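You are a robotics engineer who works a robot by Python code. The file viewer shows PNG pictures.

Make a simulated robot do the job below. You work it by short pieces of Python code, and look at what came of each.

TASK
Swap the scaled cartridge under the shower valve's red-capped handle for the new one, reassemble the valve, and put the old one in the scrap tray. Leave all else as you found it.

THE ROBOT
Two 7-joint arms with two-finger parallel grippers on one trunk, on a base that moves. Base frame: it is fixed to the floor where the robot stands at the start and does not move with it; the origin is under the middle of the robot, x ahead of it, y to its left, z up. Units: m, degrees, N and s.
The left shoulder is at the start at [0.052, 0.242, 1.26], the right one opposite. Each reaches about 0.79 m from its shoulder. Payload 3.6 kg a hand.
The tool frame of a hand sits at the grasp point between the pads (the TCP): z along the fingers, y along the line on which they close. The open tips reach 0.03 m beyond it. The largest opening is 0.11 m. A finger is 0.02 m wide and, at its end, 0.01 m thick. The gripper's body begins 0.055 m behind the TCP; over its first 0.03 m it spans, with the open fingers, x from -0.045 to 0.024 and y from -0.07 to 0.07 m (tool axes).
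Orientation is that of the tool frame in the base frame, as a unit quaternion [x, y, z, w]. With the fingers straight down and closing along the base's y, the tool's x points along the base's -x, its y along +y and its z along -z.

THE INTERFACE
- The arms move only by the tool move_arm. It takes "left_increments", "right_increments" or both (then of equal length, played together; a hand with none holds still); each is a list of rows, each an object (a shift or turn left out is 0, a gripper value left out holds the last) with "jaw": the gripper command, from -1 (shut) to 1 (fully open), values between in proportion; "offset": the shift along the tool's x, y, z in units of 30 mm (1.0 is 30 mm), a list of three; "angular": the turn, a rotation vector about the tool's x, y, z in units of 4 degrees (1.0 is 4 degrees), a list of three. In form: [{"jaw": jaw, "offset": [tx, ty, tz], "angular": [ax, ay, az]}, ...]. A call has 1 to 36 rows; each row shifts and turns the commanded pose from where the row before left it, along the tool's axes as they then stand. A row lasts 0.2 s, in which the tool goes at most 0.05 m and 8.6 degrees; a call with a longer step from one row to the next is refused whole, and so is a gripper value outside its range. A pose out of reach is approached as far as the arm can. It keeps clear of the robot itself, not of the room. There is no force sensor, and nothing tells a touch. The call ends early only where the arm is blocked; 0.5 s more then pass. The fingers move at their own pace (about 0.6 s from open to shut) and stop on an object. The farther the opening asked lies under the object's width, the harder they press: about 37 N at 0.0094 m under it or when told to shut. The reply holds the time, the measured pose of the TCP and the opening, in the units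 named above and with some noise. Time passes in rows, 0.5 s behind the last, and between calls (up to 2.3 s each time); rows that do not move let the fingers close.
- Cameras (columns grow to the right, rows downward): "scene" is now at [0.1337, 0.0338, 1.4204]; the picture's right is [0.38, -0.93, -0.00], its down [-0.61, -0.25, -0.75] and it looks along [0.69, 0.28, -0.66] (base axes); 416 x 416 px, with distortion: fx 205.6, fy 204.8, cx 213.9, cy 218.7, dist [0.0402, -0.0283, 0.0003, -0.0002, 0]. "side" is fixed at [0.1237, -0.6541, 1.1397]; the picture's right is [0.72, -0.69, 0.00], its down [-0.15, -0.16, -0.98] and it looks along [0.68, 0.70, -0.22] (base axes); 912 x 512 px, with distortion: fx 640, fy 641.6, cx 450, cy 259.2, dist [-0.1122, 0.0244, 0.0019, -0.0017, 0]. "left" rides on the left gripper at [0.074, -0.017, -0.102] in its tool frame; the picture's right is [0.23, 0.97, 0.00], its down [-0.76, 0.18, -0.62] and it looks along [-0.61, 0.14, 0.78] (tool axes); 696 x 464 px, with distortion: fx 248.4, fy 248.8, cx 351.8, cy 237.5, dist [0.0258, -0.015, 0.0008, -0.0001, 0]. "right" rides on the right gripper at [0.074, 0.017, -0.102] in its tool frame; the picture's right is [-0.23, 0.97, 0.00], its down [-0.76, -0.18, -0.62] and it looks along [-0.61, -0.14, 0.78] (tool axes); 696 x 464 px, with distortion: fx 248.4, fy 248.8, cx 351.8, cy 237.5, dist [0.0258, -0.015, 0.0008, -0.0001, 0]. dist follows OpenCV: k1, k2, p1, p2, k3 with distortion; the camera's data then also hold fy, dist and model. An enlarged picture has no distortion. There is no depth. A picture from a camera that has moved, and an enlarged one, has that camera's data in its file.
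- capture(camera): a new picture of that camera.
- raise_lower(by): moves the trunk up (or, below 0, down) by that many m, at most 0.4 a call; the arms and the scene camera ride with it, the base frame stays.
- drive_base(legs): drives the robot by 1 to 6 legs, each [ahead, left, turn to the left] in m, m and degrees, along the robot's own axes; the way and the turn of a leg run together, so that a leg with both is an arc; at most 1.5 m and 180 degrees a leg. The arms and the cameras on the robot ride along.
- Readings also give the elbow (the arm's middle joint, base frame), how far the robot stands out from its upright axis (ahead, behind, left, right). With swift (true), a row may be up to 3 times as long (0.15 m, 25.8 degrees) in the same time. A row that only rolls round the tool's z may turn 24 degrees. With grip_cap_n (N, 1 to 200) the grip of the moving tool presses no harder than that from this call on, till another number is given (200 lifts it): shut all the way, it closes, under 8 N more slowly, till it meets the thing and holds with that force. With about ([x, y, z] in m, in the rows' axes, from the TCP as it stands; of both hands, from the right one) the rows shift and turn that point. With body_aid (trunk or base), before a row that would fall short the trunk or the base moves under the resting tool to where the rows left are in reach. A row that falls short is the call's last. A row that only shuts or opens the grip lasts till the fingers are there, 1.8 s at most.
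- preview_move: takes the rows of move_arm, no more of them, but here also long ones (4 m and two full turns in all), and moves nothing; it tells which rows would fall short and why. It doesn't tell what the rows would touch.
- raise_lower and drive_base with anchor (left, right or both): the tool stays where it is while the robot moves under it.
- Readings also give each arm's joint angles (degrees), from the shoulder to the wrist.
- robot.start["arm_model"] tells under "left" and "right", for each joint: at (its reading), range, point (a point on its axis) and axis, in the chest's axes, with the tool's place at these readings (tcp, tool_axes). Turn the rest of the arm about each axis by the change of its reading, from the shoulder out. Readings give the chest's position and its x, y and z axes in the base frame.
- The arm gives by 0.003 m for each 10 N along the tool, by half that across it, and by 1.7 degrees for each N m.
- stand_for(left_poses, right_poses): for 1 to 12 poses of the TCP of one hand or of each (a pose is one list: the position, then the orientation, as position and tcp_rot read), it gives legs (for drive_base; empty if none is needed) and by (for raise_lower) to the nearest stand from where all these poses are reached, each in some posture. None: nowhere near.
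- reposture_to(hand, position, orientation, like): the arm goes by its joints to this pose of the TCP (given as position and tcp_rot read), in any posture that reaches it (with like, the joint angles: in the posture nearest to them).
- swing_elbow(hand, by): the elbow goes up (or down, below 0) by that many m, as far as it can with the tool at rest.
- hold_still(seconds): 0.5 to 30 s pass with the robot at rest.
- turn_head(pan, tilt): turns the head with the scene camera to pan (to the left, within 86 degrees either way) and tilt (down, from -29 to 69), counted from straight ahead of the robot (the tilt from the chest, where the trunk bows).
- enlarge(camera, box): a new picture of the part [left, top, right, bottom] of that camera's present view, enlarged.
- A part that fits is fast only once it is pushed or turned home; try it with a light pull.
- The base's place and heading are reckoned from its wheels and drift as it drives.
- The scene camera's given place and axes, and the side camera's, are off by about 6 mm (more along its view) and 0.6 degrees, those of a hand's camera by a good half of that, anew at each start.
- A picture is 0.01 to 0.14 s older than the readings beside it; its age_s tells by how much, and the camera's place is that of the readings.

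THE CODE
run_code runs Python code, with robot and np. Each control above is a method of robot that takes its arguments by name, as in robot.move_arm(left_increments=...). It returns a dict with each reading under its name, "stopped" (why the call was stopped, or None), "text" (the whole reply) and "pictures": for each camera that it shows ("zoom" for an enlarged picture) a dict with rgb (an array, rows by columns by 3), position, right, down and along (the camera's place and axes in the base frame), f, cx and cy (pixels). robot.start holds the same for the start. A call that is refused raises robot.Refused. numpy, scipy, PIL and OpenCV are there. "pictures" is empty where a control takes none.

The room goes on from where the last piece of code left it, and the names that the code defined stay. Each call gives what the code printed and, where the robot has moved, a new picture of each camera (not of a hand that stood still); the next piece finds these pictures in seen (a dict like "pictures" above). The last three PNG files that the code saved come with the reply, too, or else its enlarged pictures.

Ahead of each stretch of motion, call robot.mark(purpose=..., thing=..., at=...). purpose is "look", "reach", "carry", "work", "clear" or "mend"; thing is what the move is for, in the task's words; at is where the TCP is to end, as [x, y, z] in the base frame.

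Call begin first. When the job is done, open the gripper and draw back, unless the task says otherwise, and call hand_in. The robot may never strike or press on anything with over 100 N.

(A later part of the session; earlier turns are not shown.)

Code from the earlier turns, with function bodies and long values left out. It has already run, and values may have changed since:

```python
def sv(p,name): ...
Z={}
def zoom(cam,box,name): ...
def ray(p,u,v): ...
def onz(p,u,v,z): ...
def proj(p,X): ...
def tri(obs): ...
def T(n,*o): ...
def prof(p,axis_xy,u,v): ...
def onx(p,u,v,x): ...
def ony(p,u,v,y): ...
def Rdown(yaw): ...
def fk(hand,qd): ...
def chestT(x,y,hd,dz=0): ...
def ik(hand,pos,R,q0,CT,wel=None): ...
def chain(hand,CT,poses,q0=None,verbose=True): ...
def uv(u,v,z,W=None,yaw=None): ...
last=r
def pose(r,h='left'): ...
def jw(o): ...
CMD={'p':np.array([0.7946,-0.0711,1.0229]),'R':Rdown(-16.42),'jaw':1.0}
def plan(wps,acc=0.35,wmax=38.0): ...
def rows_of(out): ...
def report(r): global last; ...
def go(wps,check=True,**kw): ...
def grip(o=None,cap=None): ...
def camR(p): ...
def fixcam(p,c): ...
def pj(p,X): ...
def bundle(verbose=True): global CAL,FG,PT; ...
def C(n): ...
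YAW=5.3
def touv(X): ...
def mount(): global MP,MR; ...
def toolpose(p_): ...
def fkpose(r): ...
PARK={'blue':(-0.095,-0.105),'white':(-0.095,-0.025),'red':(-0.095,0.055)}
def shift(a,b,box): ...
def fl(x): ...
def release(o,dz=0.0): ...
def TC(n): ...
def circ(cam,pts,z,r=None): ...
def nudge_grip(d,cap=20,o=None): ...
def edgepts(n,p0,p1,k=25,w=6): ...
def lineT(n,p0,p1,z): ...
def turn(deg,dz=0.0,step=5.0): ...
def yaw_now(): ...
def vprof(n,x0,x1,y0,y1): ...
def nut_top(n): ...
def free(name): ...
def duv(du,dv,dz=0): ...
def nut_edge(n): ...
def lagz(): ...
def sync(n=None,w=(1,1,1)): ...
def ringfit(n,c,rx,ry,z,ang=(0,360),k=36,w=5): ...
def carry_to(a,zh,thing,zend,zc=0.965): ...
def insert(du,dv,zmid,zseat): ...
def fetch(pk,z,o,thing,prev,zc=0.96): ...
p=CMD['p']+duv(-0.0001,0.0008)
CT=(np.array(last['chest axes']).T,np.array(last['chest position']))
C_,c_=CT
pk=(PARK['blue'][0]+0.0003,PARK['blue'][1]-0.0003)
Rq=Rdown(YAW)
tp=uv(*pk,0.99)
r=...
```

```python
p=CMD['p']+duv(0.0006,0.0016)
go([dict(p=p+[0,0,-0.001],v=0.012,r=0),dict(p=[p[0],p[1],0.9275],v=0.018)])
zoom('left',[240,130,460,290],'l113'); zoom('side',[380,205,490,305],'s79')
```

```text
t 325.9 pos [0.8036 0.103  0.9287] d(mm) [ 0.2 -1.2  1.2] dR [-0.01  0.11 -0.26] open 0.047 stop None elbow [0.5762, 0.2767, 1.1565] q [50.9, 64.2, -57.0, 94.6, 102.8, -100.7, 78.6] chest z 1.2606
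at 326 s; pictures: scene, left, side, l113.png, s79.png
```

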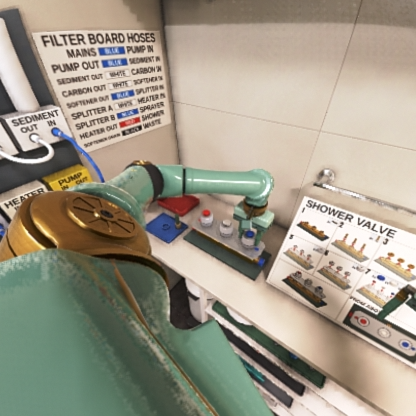

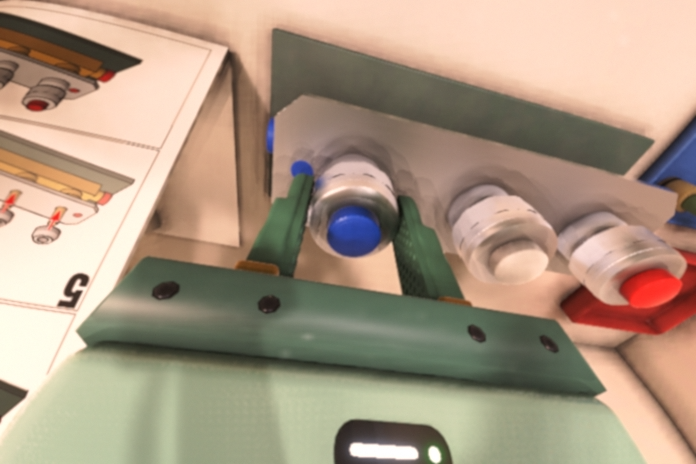

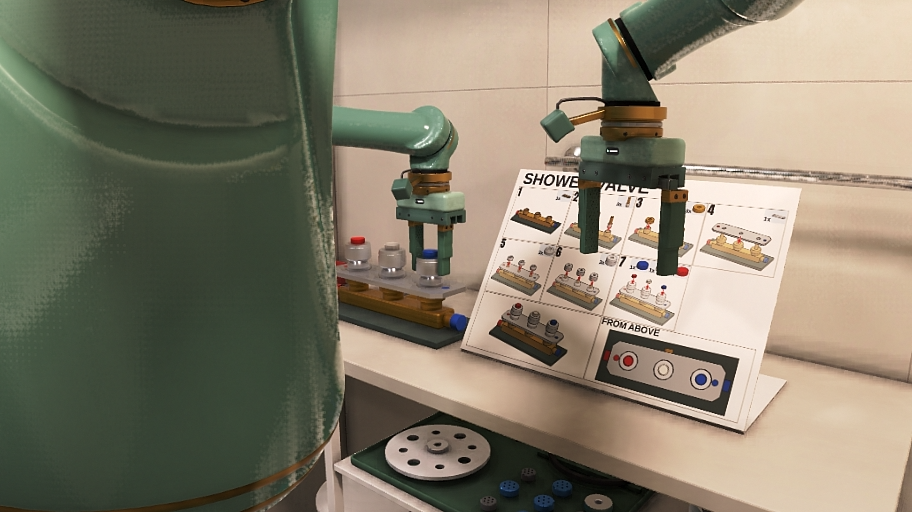

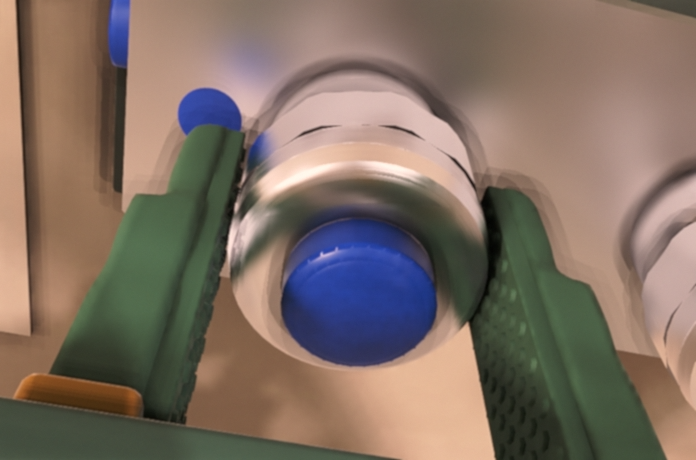

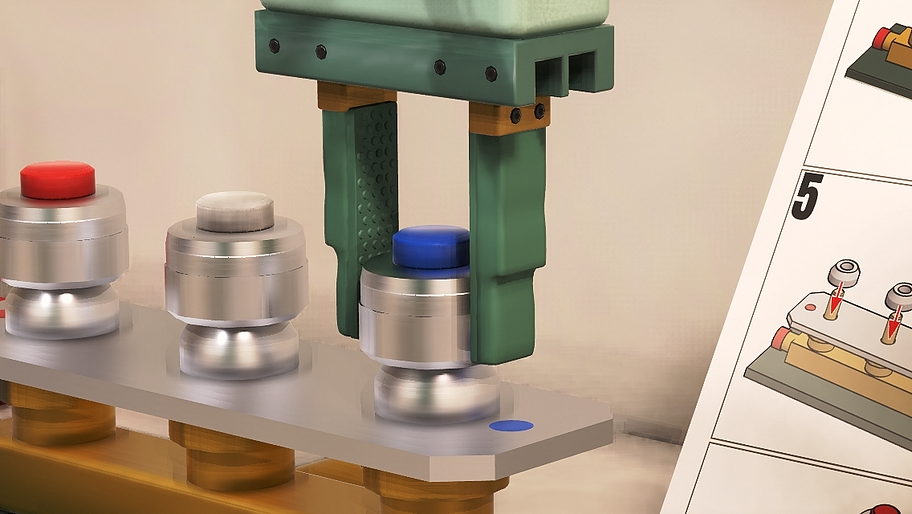

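```python
robot.mark(purpose='clear',thing='blue-capped handle',at=fl([*CMD['p'][:2],0.99]))
release(0.064,0.001)
a=np.array([0.7430,0.4046])
robot.mark(purpose='reach',thing='scaled cartridge',at=fl([*a,0.866]))
go([dict(p=[*CMD['p'][:2],0.995],v=0.1,r=0.015),dict(p=uv(-0.025,0.17,0.995),o=0.04,v=0.2,r=0.03),dict(p=[*a,0.945],o=0.036,v=0.15,r=0.015),dict(p=[*a,0.8675],v=0.07)])
zoom('left',[240,130,460,290],'l114'); zoom('side',[320,225,480,345],'s80')
print(shift('l70','l114',(305,285,412,380)),toolpose(Z['l114'])[0].round(4))
for n,b in (('red',(235,42,312,90)),('white',(385,68,460,112)),('blue',(548,98,628,142)),('dot',(625,256,680,280))): print(n,shift('s1','s80',b))
```

```text
t 326.6 pos [0.8037 0.105  0.9276] d(mm) [ 0.3  0.8 -0.9] dR [-0.01  0.11 -0.26] open 0.0642 stop None elbow [0.5762, 0.2763, 1.1618] q [50.8, 64.3, -57.0, 94.6, 102.8, -100.6, 78.5] chest z 1.2605
t 331.1 pos [0.7437 0.4017 0.8669] d(mm) [ 0.7 -2.9 -0.6] dR [ 0.01 -0.11  0.09] open 0.0359 stop None elbow [0.5058, 0.3333, 1.2115] q [35.2, 83.1, -64.9, 62.3, 119.9, -66.4, 14.0] chest z 1.2605
(array([12.97, -2.79], dtype=float32), 0.963) [0.7445 0.4024 0.8668]
red (array([ 2.54, -0.47], dtype=float32), 0.968)
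white (array([ 0.55, -0.16], dtype=float32), 0.953)
blue (array([ 0.21, -0.34], dtype=float32), 0.992)
dot (array([0.73, 0.97], dtype=float32), 0.984)
at 331 s; pictures: scene, left, side, l114.png, s80.png
```

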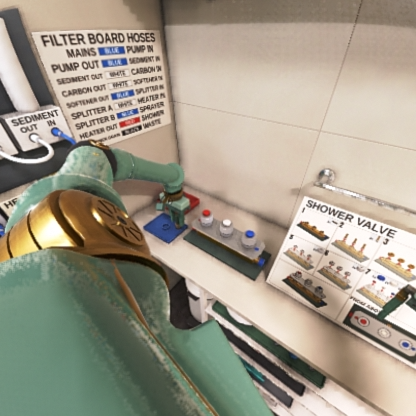

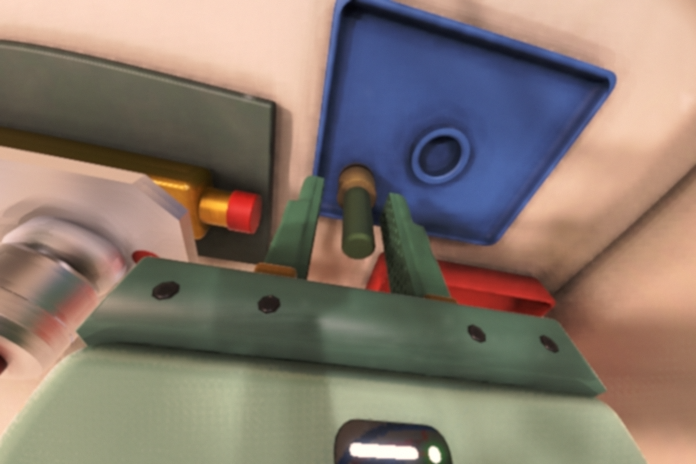

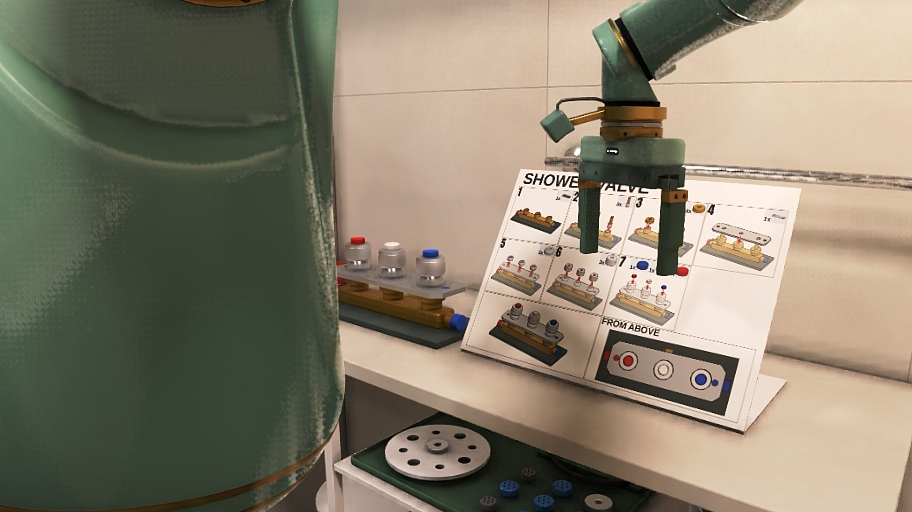

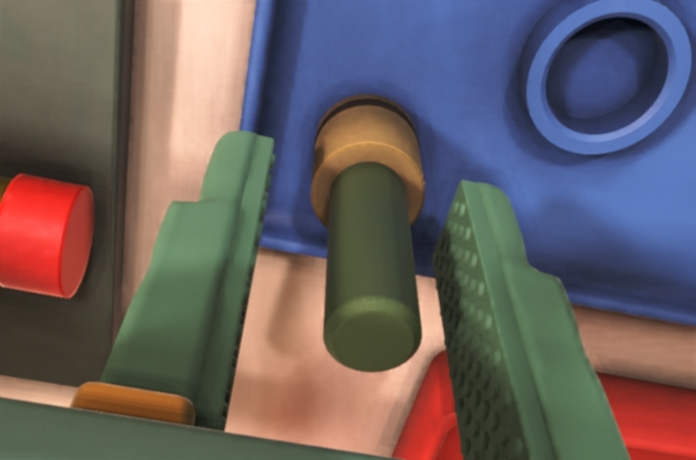

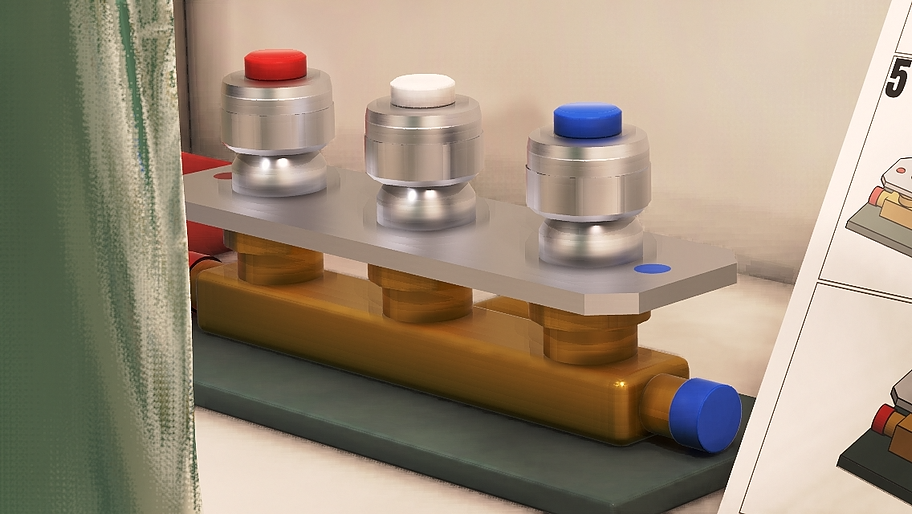

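```python
nudge_grip(duv(-0.0004,0.0021),cap=30)
assert 0.012<last['left_opening']<0.018
zoom('left',[240,130,460,290],'l115')
p0=CMD['p'].copy()
robot.mark(purpose='carry',thing='scaled cartridge to the scrap tray',at=[0.843,0.507,0.867])
go([dict(p=[p0[0],p0[1],0.91],v=0.08,r=0.02),dict(p=[0.772,0.439,0.93],v=0.1)])
r=robot.drive_base(legs=[[0.0474,0.0869,0.0]]); print(r['text']); last=r
CMD['p'],Rm=pose(r); CMD['R']=Rdown(float(np.degrees(np.arctan2(*(lambda y:(-y[0],y[1]))(Rm.apply([0,1,0]))))))
zoom('left',[150,20,560,290],'l116'); zoom('scene',[110,170,230,270],'h13')
```

```text
t 332.2 pos [0.7429 0.4059 0.8666] d(mm) [ 0.5 -0.8 -0.9] dR [ 0.12 -0.11  0.2 ] open 0.0153 stop None elbow [0.5058, 0.3333, 1.2115] q [35.0, 83.1, -64.8, 61.7, 120.3, -66.3, 13.3] chest z 1.2606
t 334.0 pos [0.7715 0.4386 0.9299] d(mm) [-0.5 -0.4 -0.1] dR [ 0.01 -0.11  0.09] open 0.0153 stop None elbow [0.5219, 0.3282, 1.2127] q [43.2, 81.3, -58.0, 50.6, 121.3, -83.5, 11.9] chest z 1.2606
time_s: 335.3
left_position: [0.8414, 0.5056, 0.9302]
left_tcp_rot: [-0.047, 0.999, 0.001, 0.001]
left_opening: 0.0153
left_joint angles: [43.1, 81.3, -58.1, 50.8, 121.3, -83.4, 12.0]
left_elbow: [0.5893, 0.3957, 1.2081]
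right_position: [0.7835, -0.2398, 1.0228]
right_tcp_rot: [0.145, 0.989, 0.001, 0.0]
right_opening: 0.1099
right_joint angles: [97.7, 10.2, -101.8, 83.8, -114.6, 94.6, -135.4]
right_elbow: [0.6026, -0.4587, 1.2689]
trunk travel left (down, up): [-0.374, 0.389]
robot x, y, heading: [0.3293, -0.1012, -16.4]
stands out: [0.534, 0.313, 0.783, 0.335]
chest position: [0.3603, -0.1067, 1.2609]
chest axes: [[0.9549, -0.2834, -0.089], [0.2846, 0.9586, 0.001], [0.085, -0.0263, 0.996]]
head pan, tilt: [58.0, 42.1]
at 335 s; pictures: scene, right, left, side, l115.png, l116.png, h13.png
```

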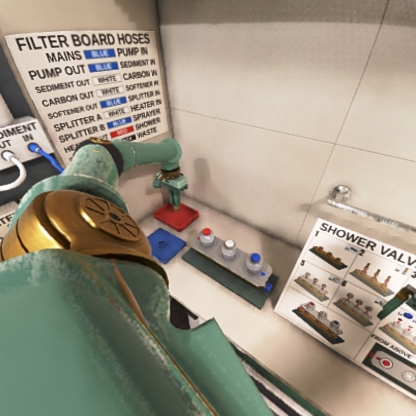

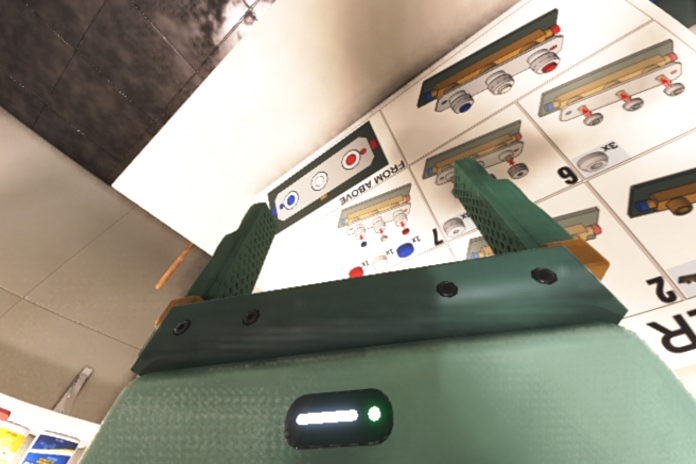

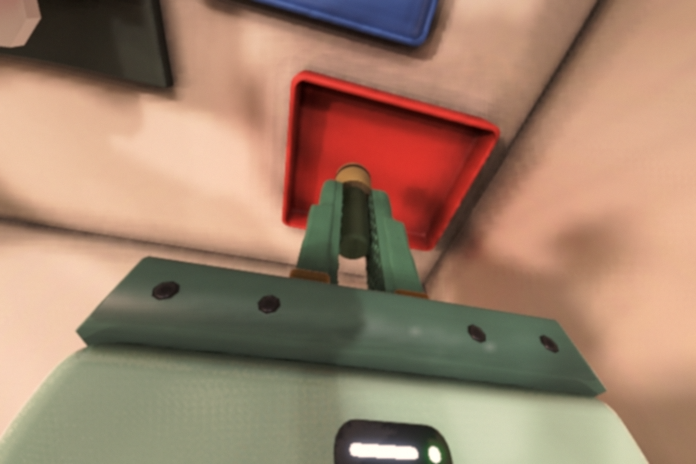

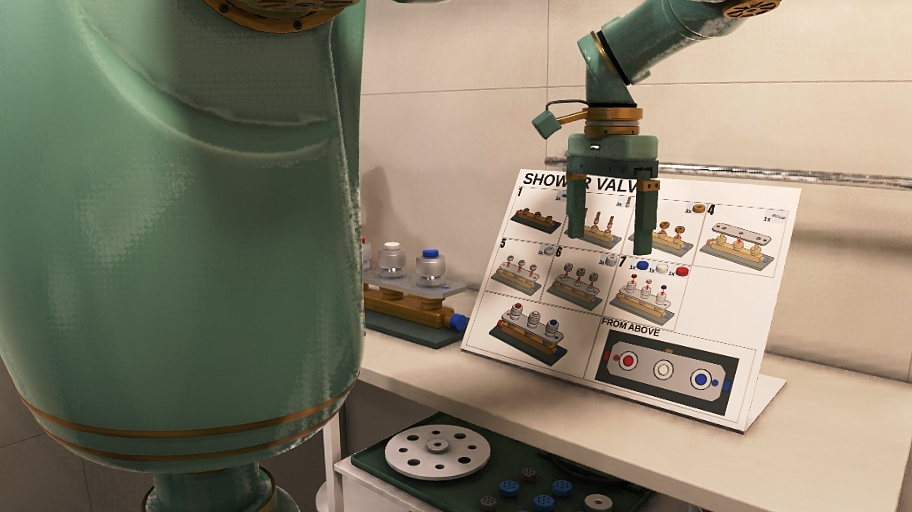

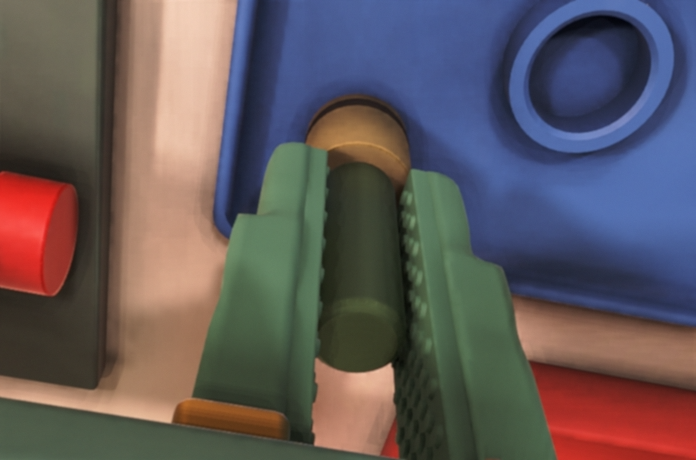

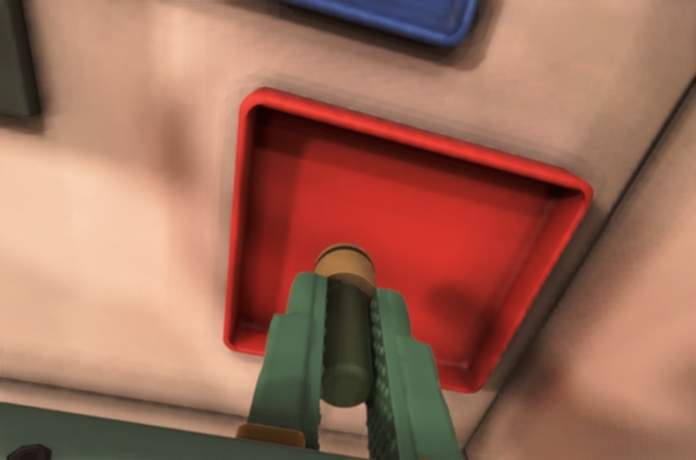

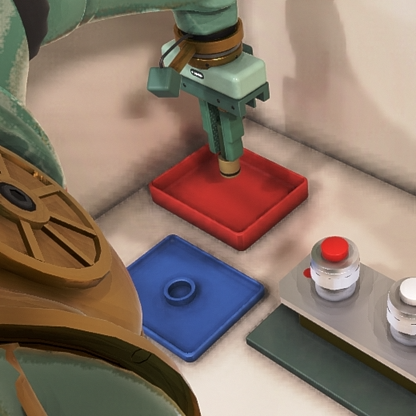

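```python
for u,v in [(250,90),(592,184),(478,392),(225,349)]: print((onz(TC('l116'),u,v,0.930-0.826)[:2]*1000).round(0))
p=CMD['p']+duv(0.002,0.003)
go([dict(p=[p[0],p[1],0.88],v=0.08,r=0),dict(p=[p[0],p[1],0.866],v=0.02)])
zoom('left',[240,130,460,290],'l117'); zoom('scene',[140,185,220,250],'h14')
print(toolpose(Z['l117'])[0].round(4),shift('l115','l117',(325,290,395,380)))
```

```text
[ 46. -50.]
[ 46. 104.]
[-84. 108.]
[-87. -53.]
t 337.3 pos [0.8432 0.5082 0.8674] d(mm) [ 0.1 -0.6  1.4] dR [ 0.13 -0.34 -0.  ] open 0.0153 stop None elbow [0.6116, 0.3697, 1.1663] q [41.4, 71.2, -57.4, 36.1, 118.9, -78.1, 2.7] chest z 1.2607
[0.8435 0.5075 0.8672] (array([ 3.79, 72.74], dtype=float32), 0.749)
at 337 s; pictures: scene, left, side, l117.png, h14.png
```

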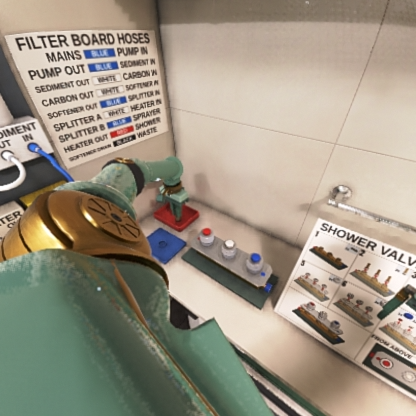

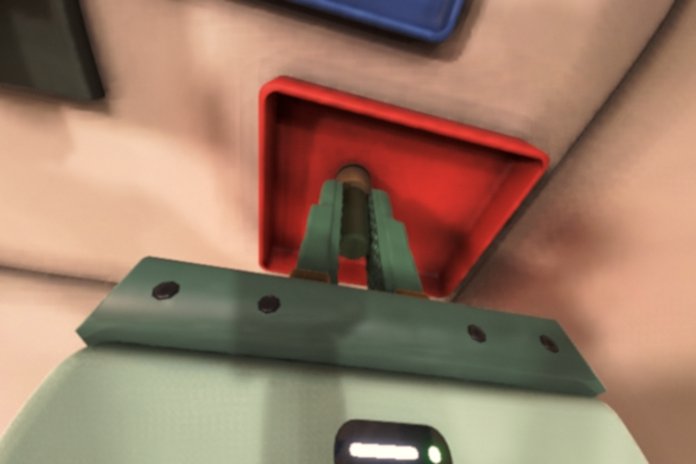

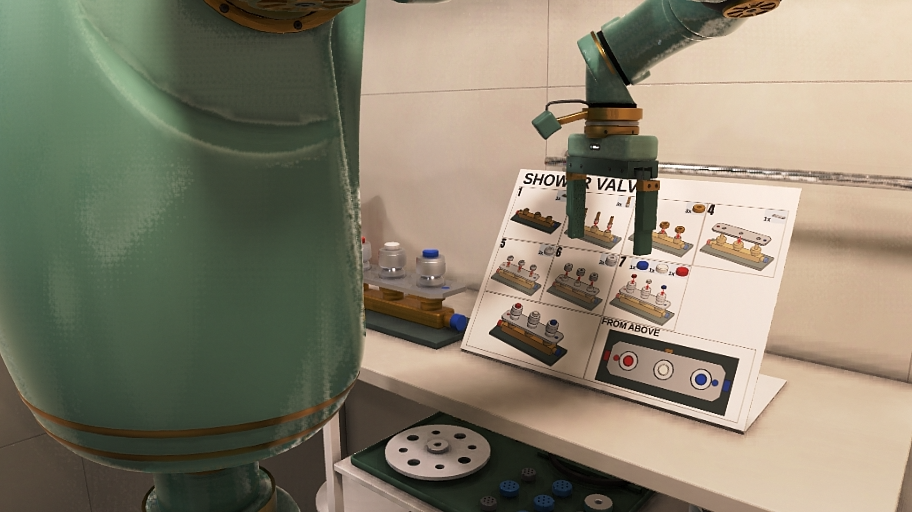

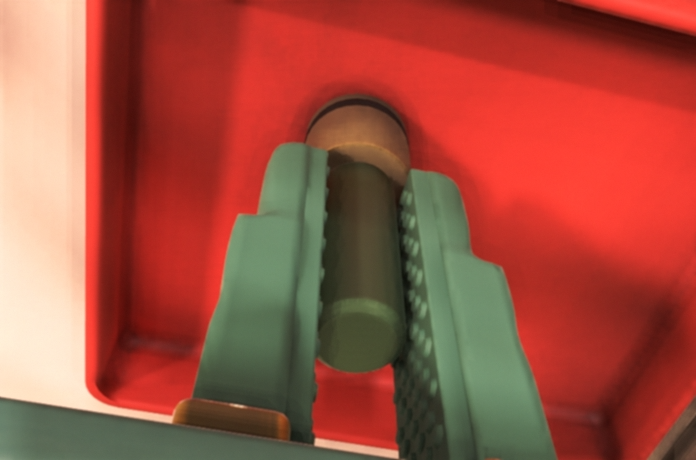

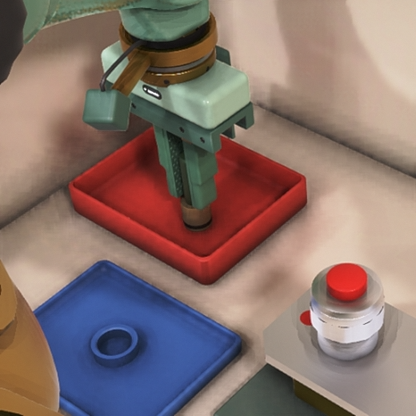

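```python
robot.mark(purpose='clear',thing='scaled cartridge in the scrap tray',at=[0.83,0.47,1.03])
release(0.045,0.0008)
p=CMD['p'].copy()
go([dict(p=[p[0],p[1],0.94],v=0.08,r=0.02),dict(p=[0.83,0.47,1.03],o=0.11,v=0.15)])
zoom('scene',[135,180,285,310],'h15'); zoom('left',[100,0,600,280],'l118'); zoom('side',[320,225,480,345],'s81')
for n,b in (('white',(385,68,460,112)),('blue',(548,98,628,142)),('dot',(625,256,680,280)),('base',(660,370,745,455))): print(n,shift('s1','s81',b))
```

```text
t 338.0 pos [0.8425 0.5088 0.866 ] d(mm) [-0.6  0.  -0.8] dR [ 0.13 -0.22 -0.  ] open 0.0451 stop None elbow [0.6126, 0.3715, 1.1664] q [41.2, 71.3, -57.4, 36.5, 118.9, -77.9, 2.9] chest z 1.2606
t 340.5 pos [0.8309 0.4691 1.0301] d(mm) [ 0.9 -0.9  0.1] dR [0.23 0.01 0.11] open 0.1099 stop None elbow [0.5508, 0.4177, 1.2714] q [44.4, 94.6, -52.1, 72.8, 125.4, -94.4, 29.2] chest z 1.26
white (array([ 0.74, -0.15], dtype=float32), 0.934)
blue (array([ 0.18, -0.35], dtype=float32), 0.985)
dot (array([0.74, 0.97], dtype=float32), 0.982)
base (array([0.1 , 0.02], dtype=float32), 0.978)
at 340 s; pictures: scene, left, side, h15.png, l118.png, s81.png
```

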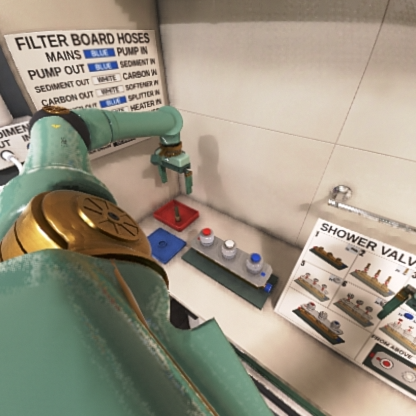

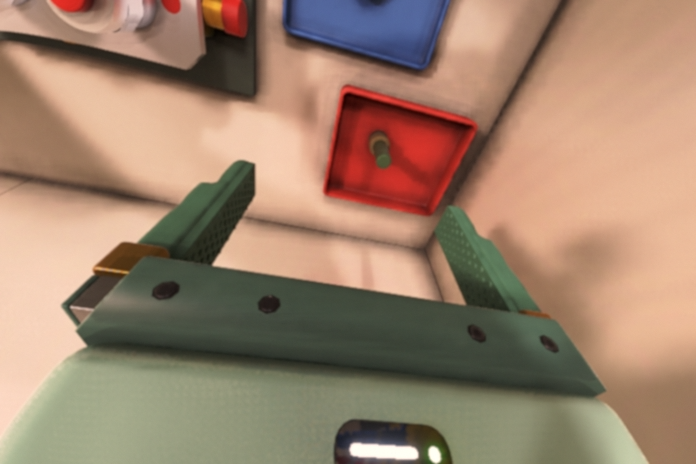

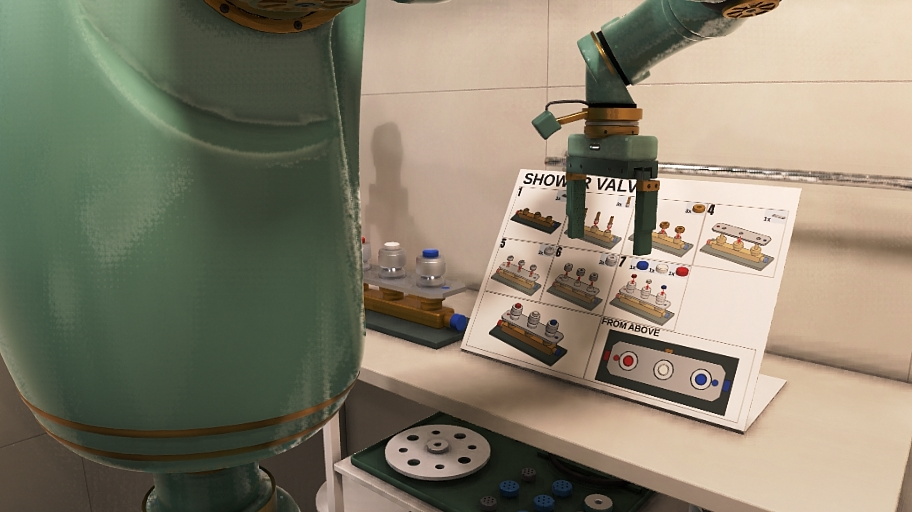

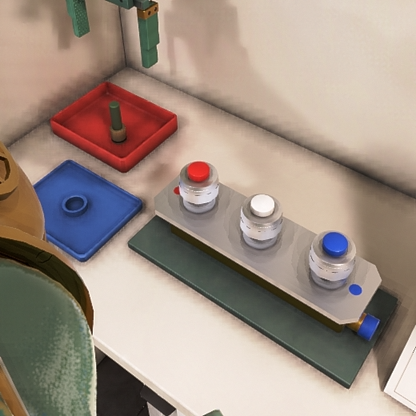

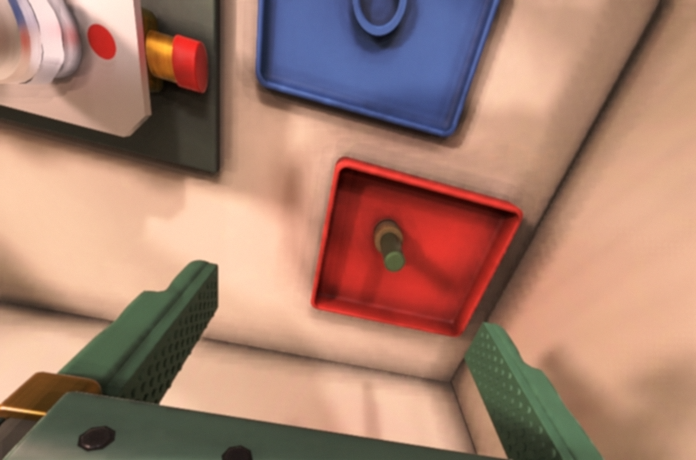

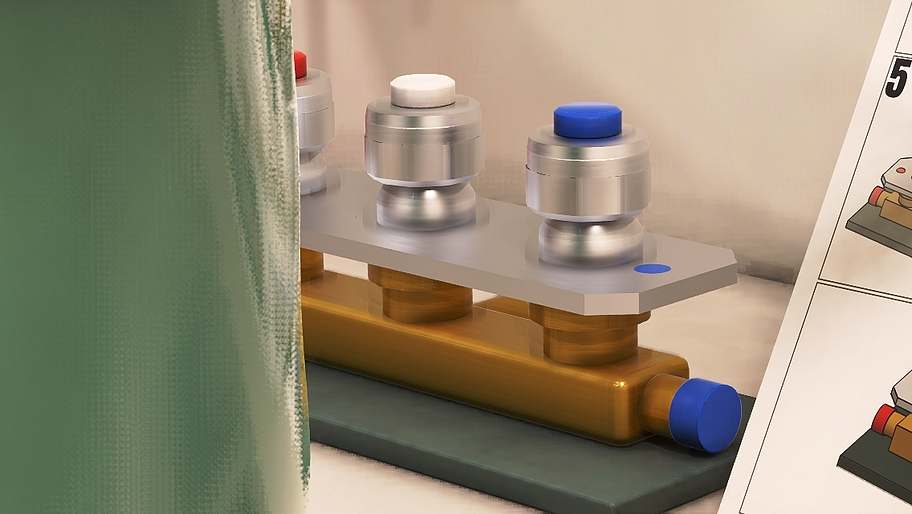

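Request:
hand_in()

```text
Handed in.
```

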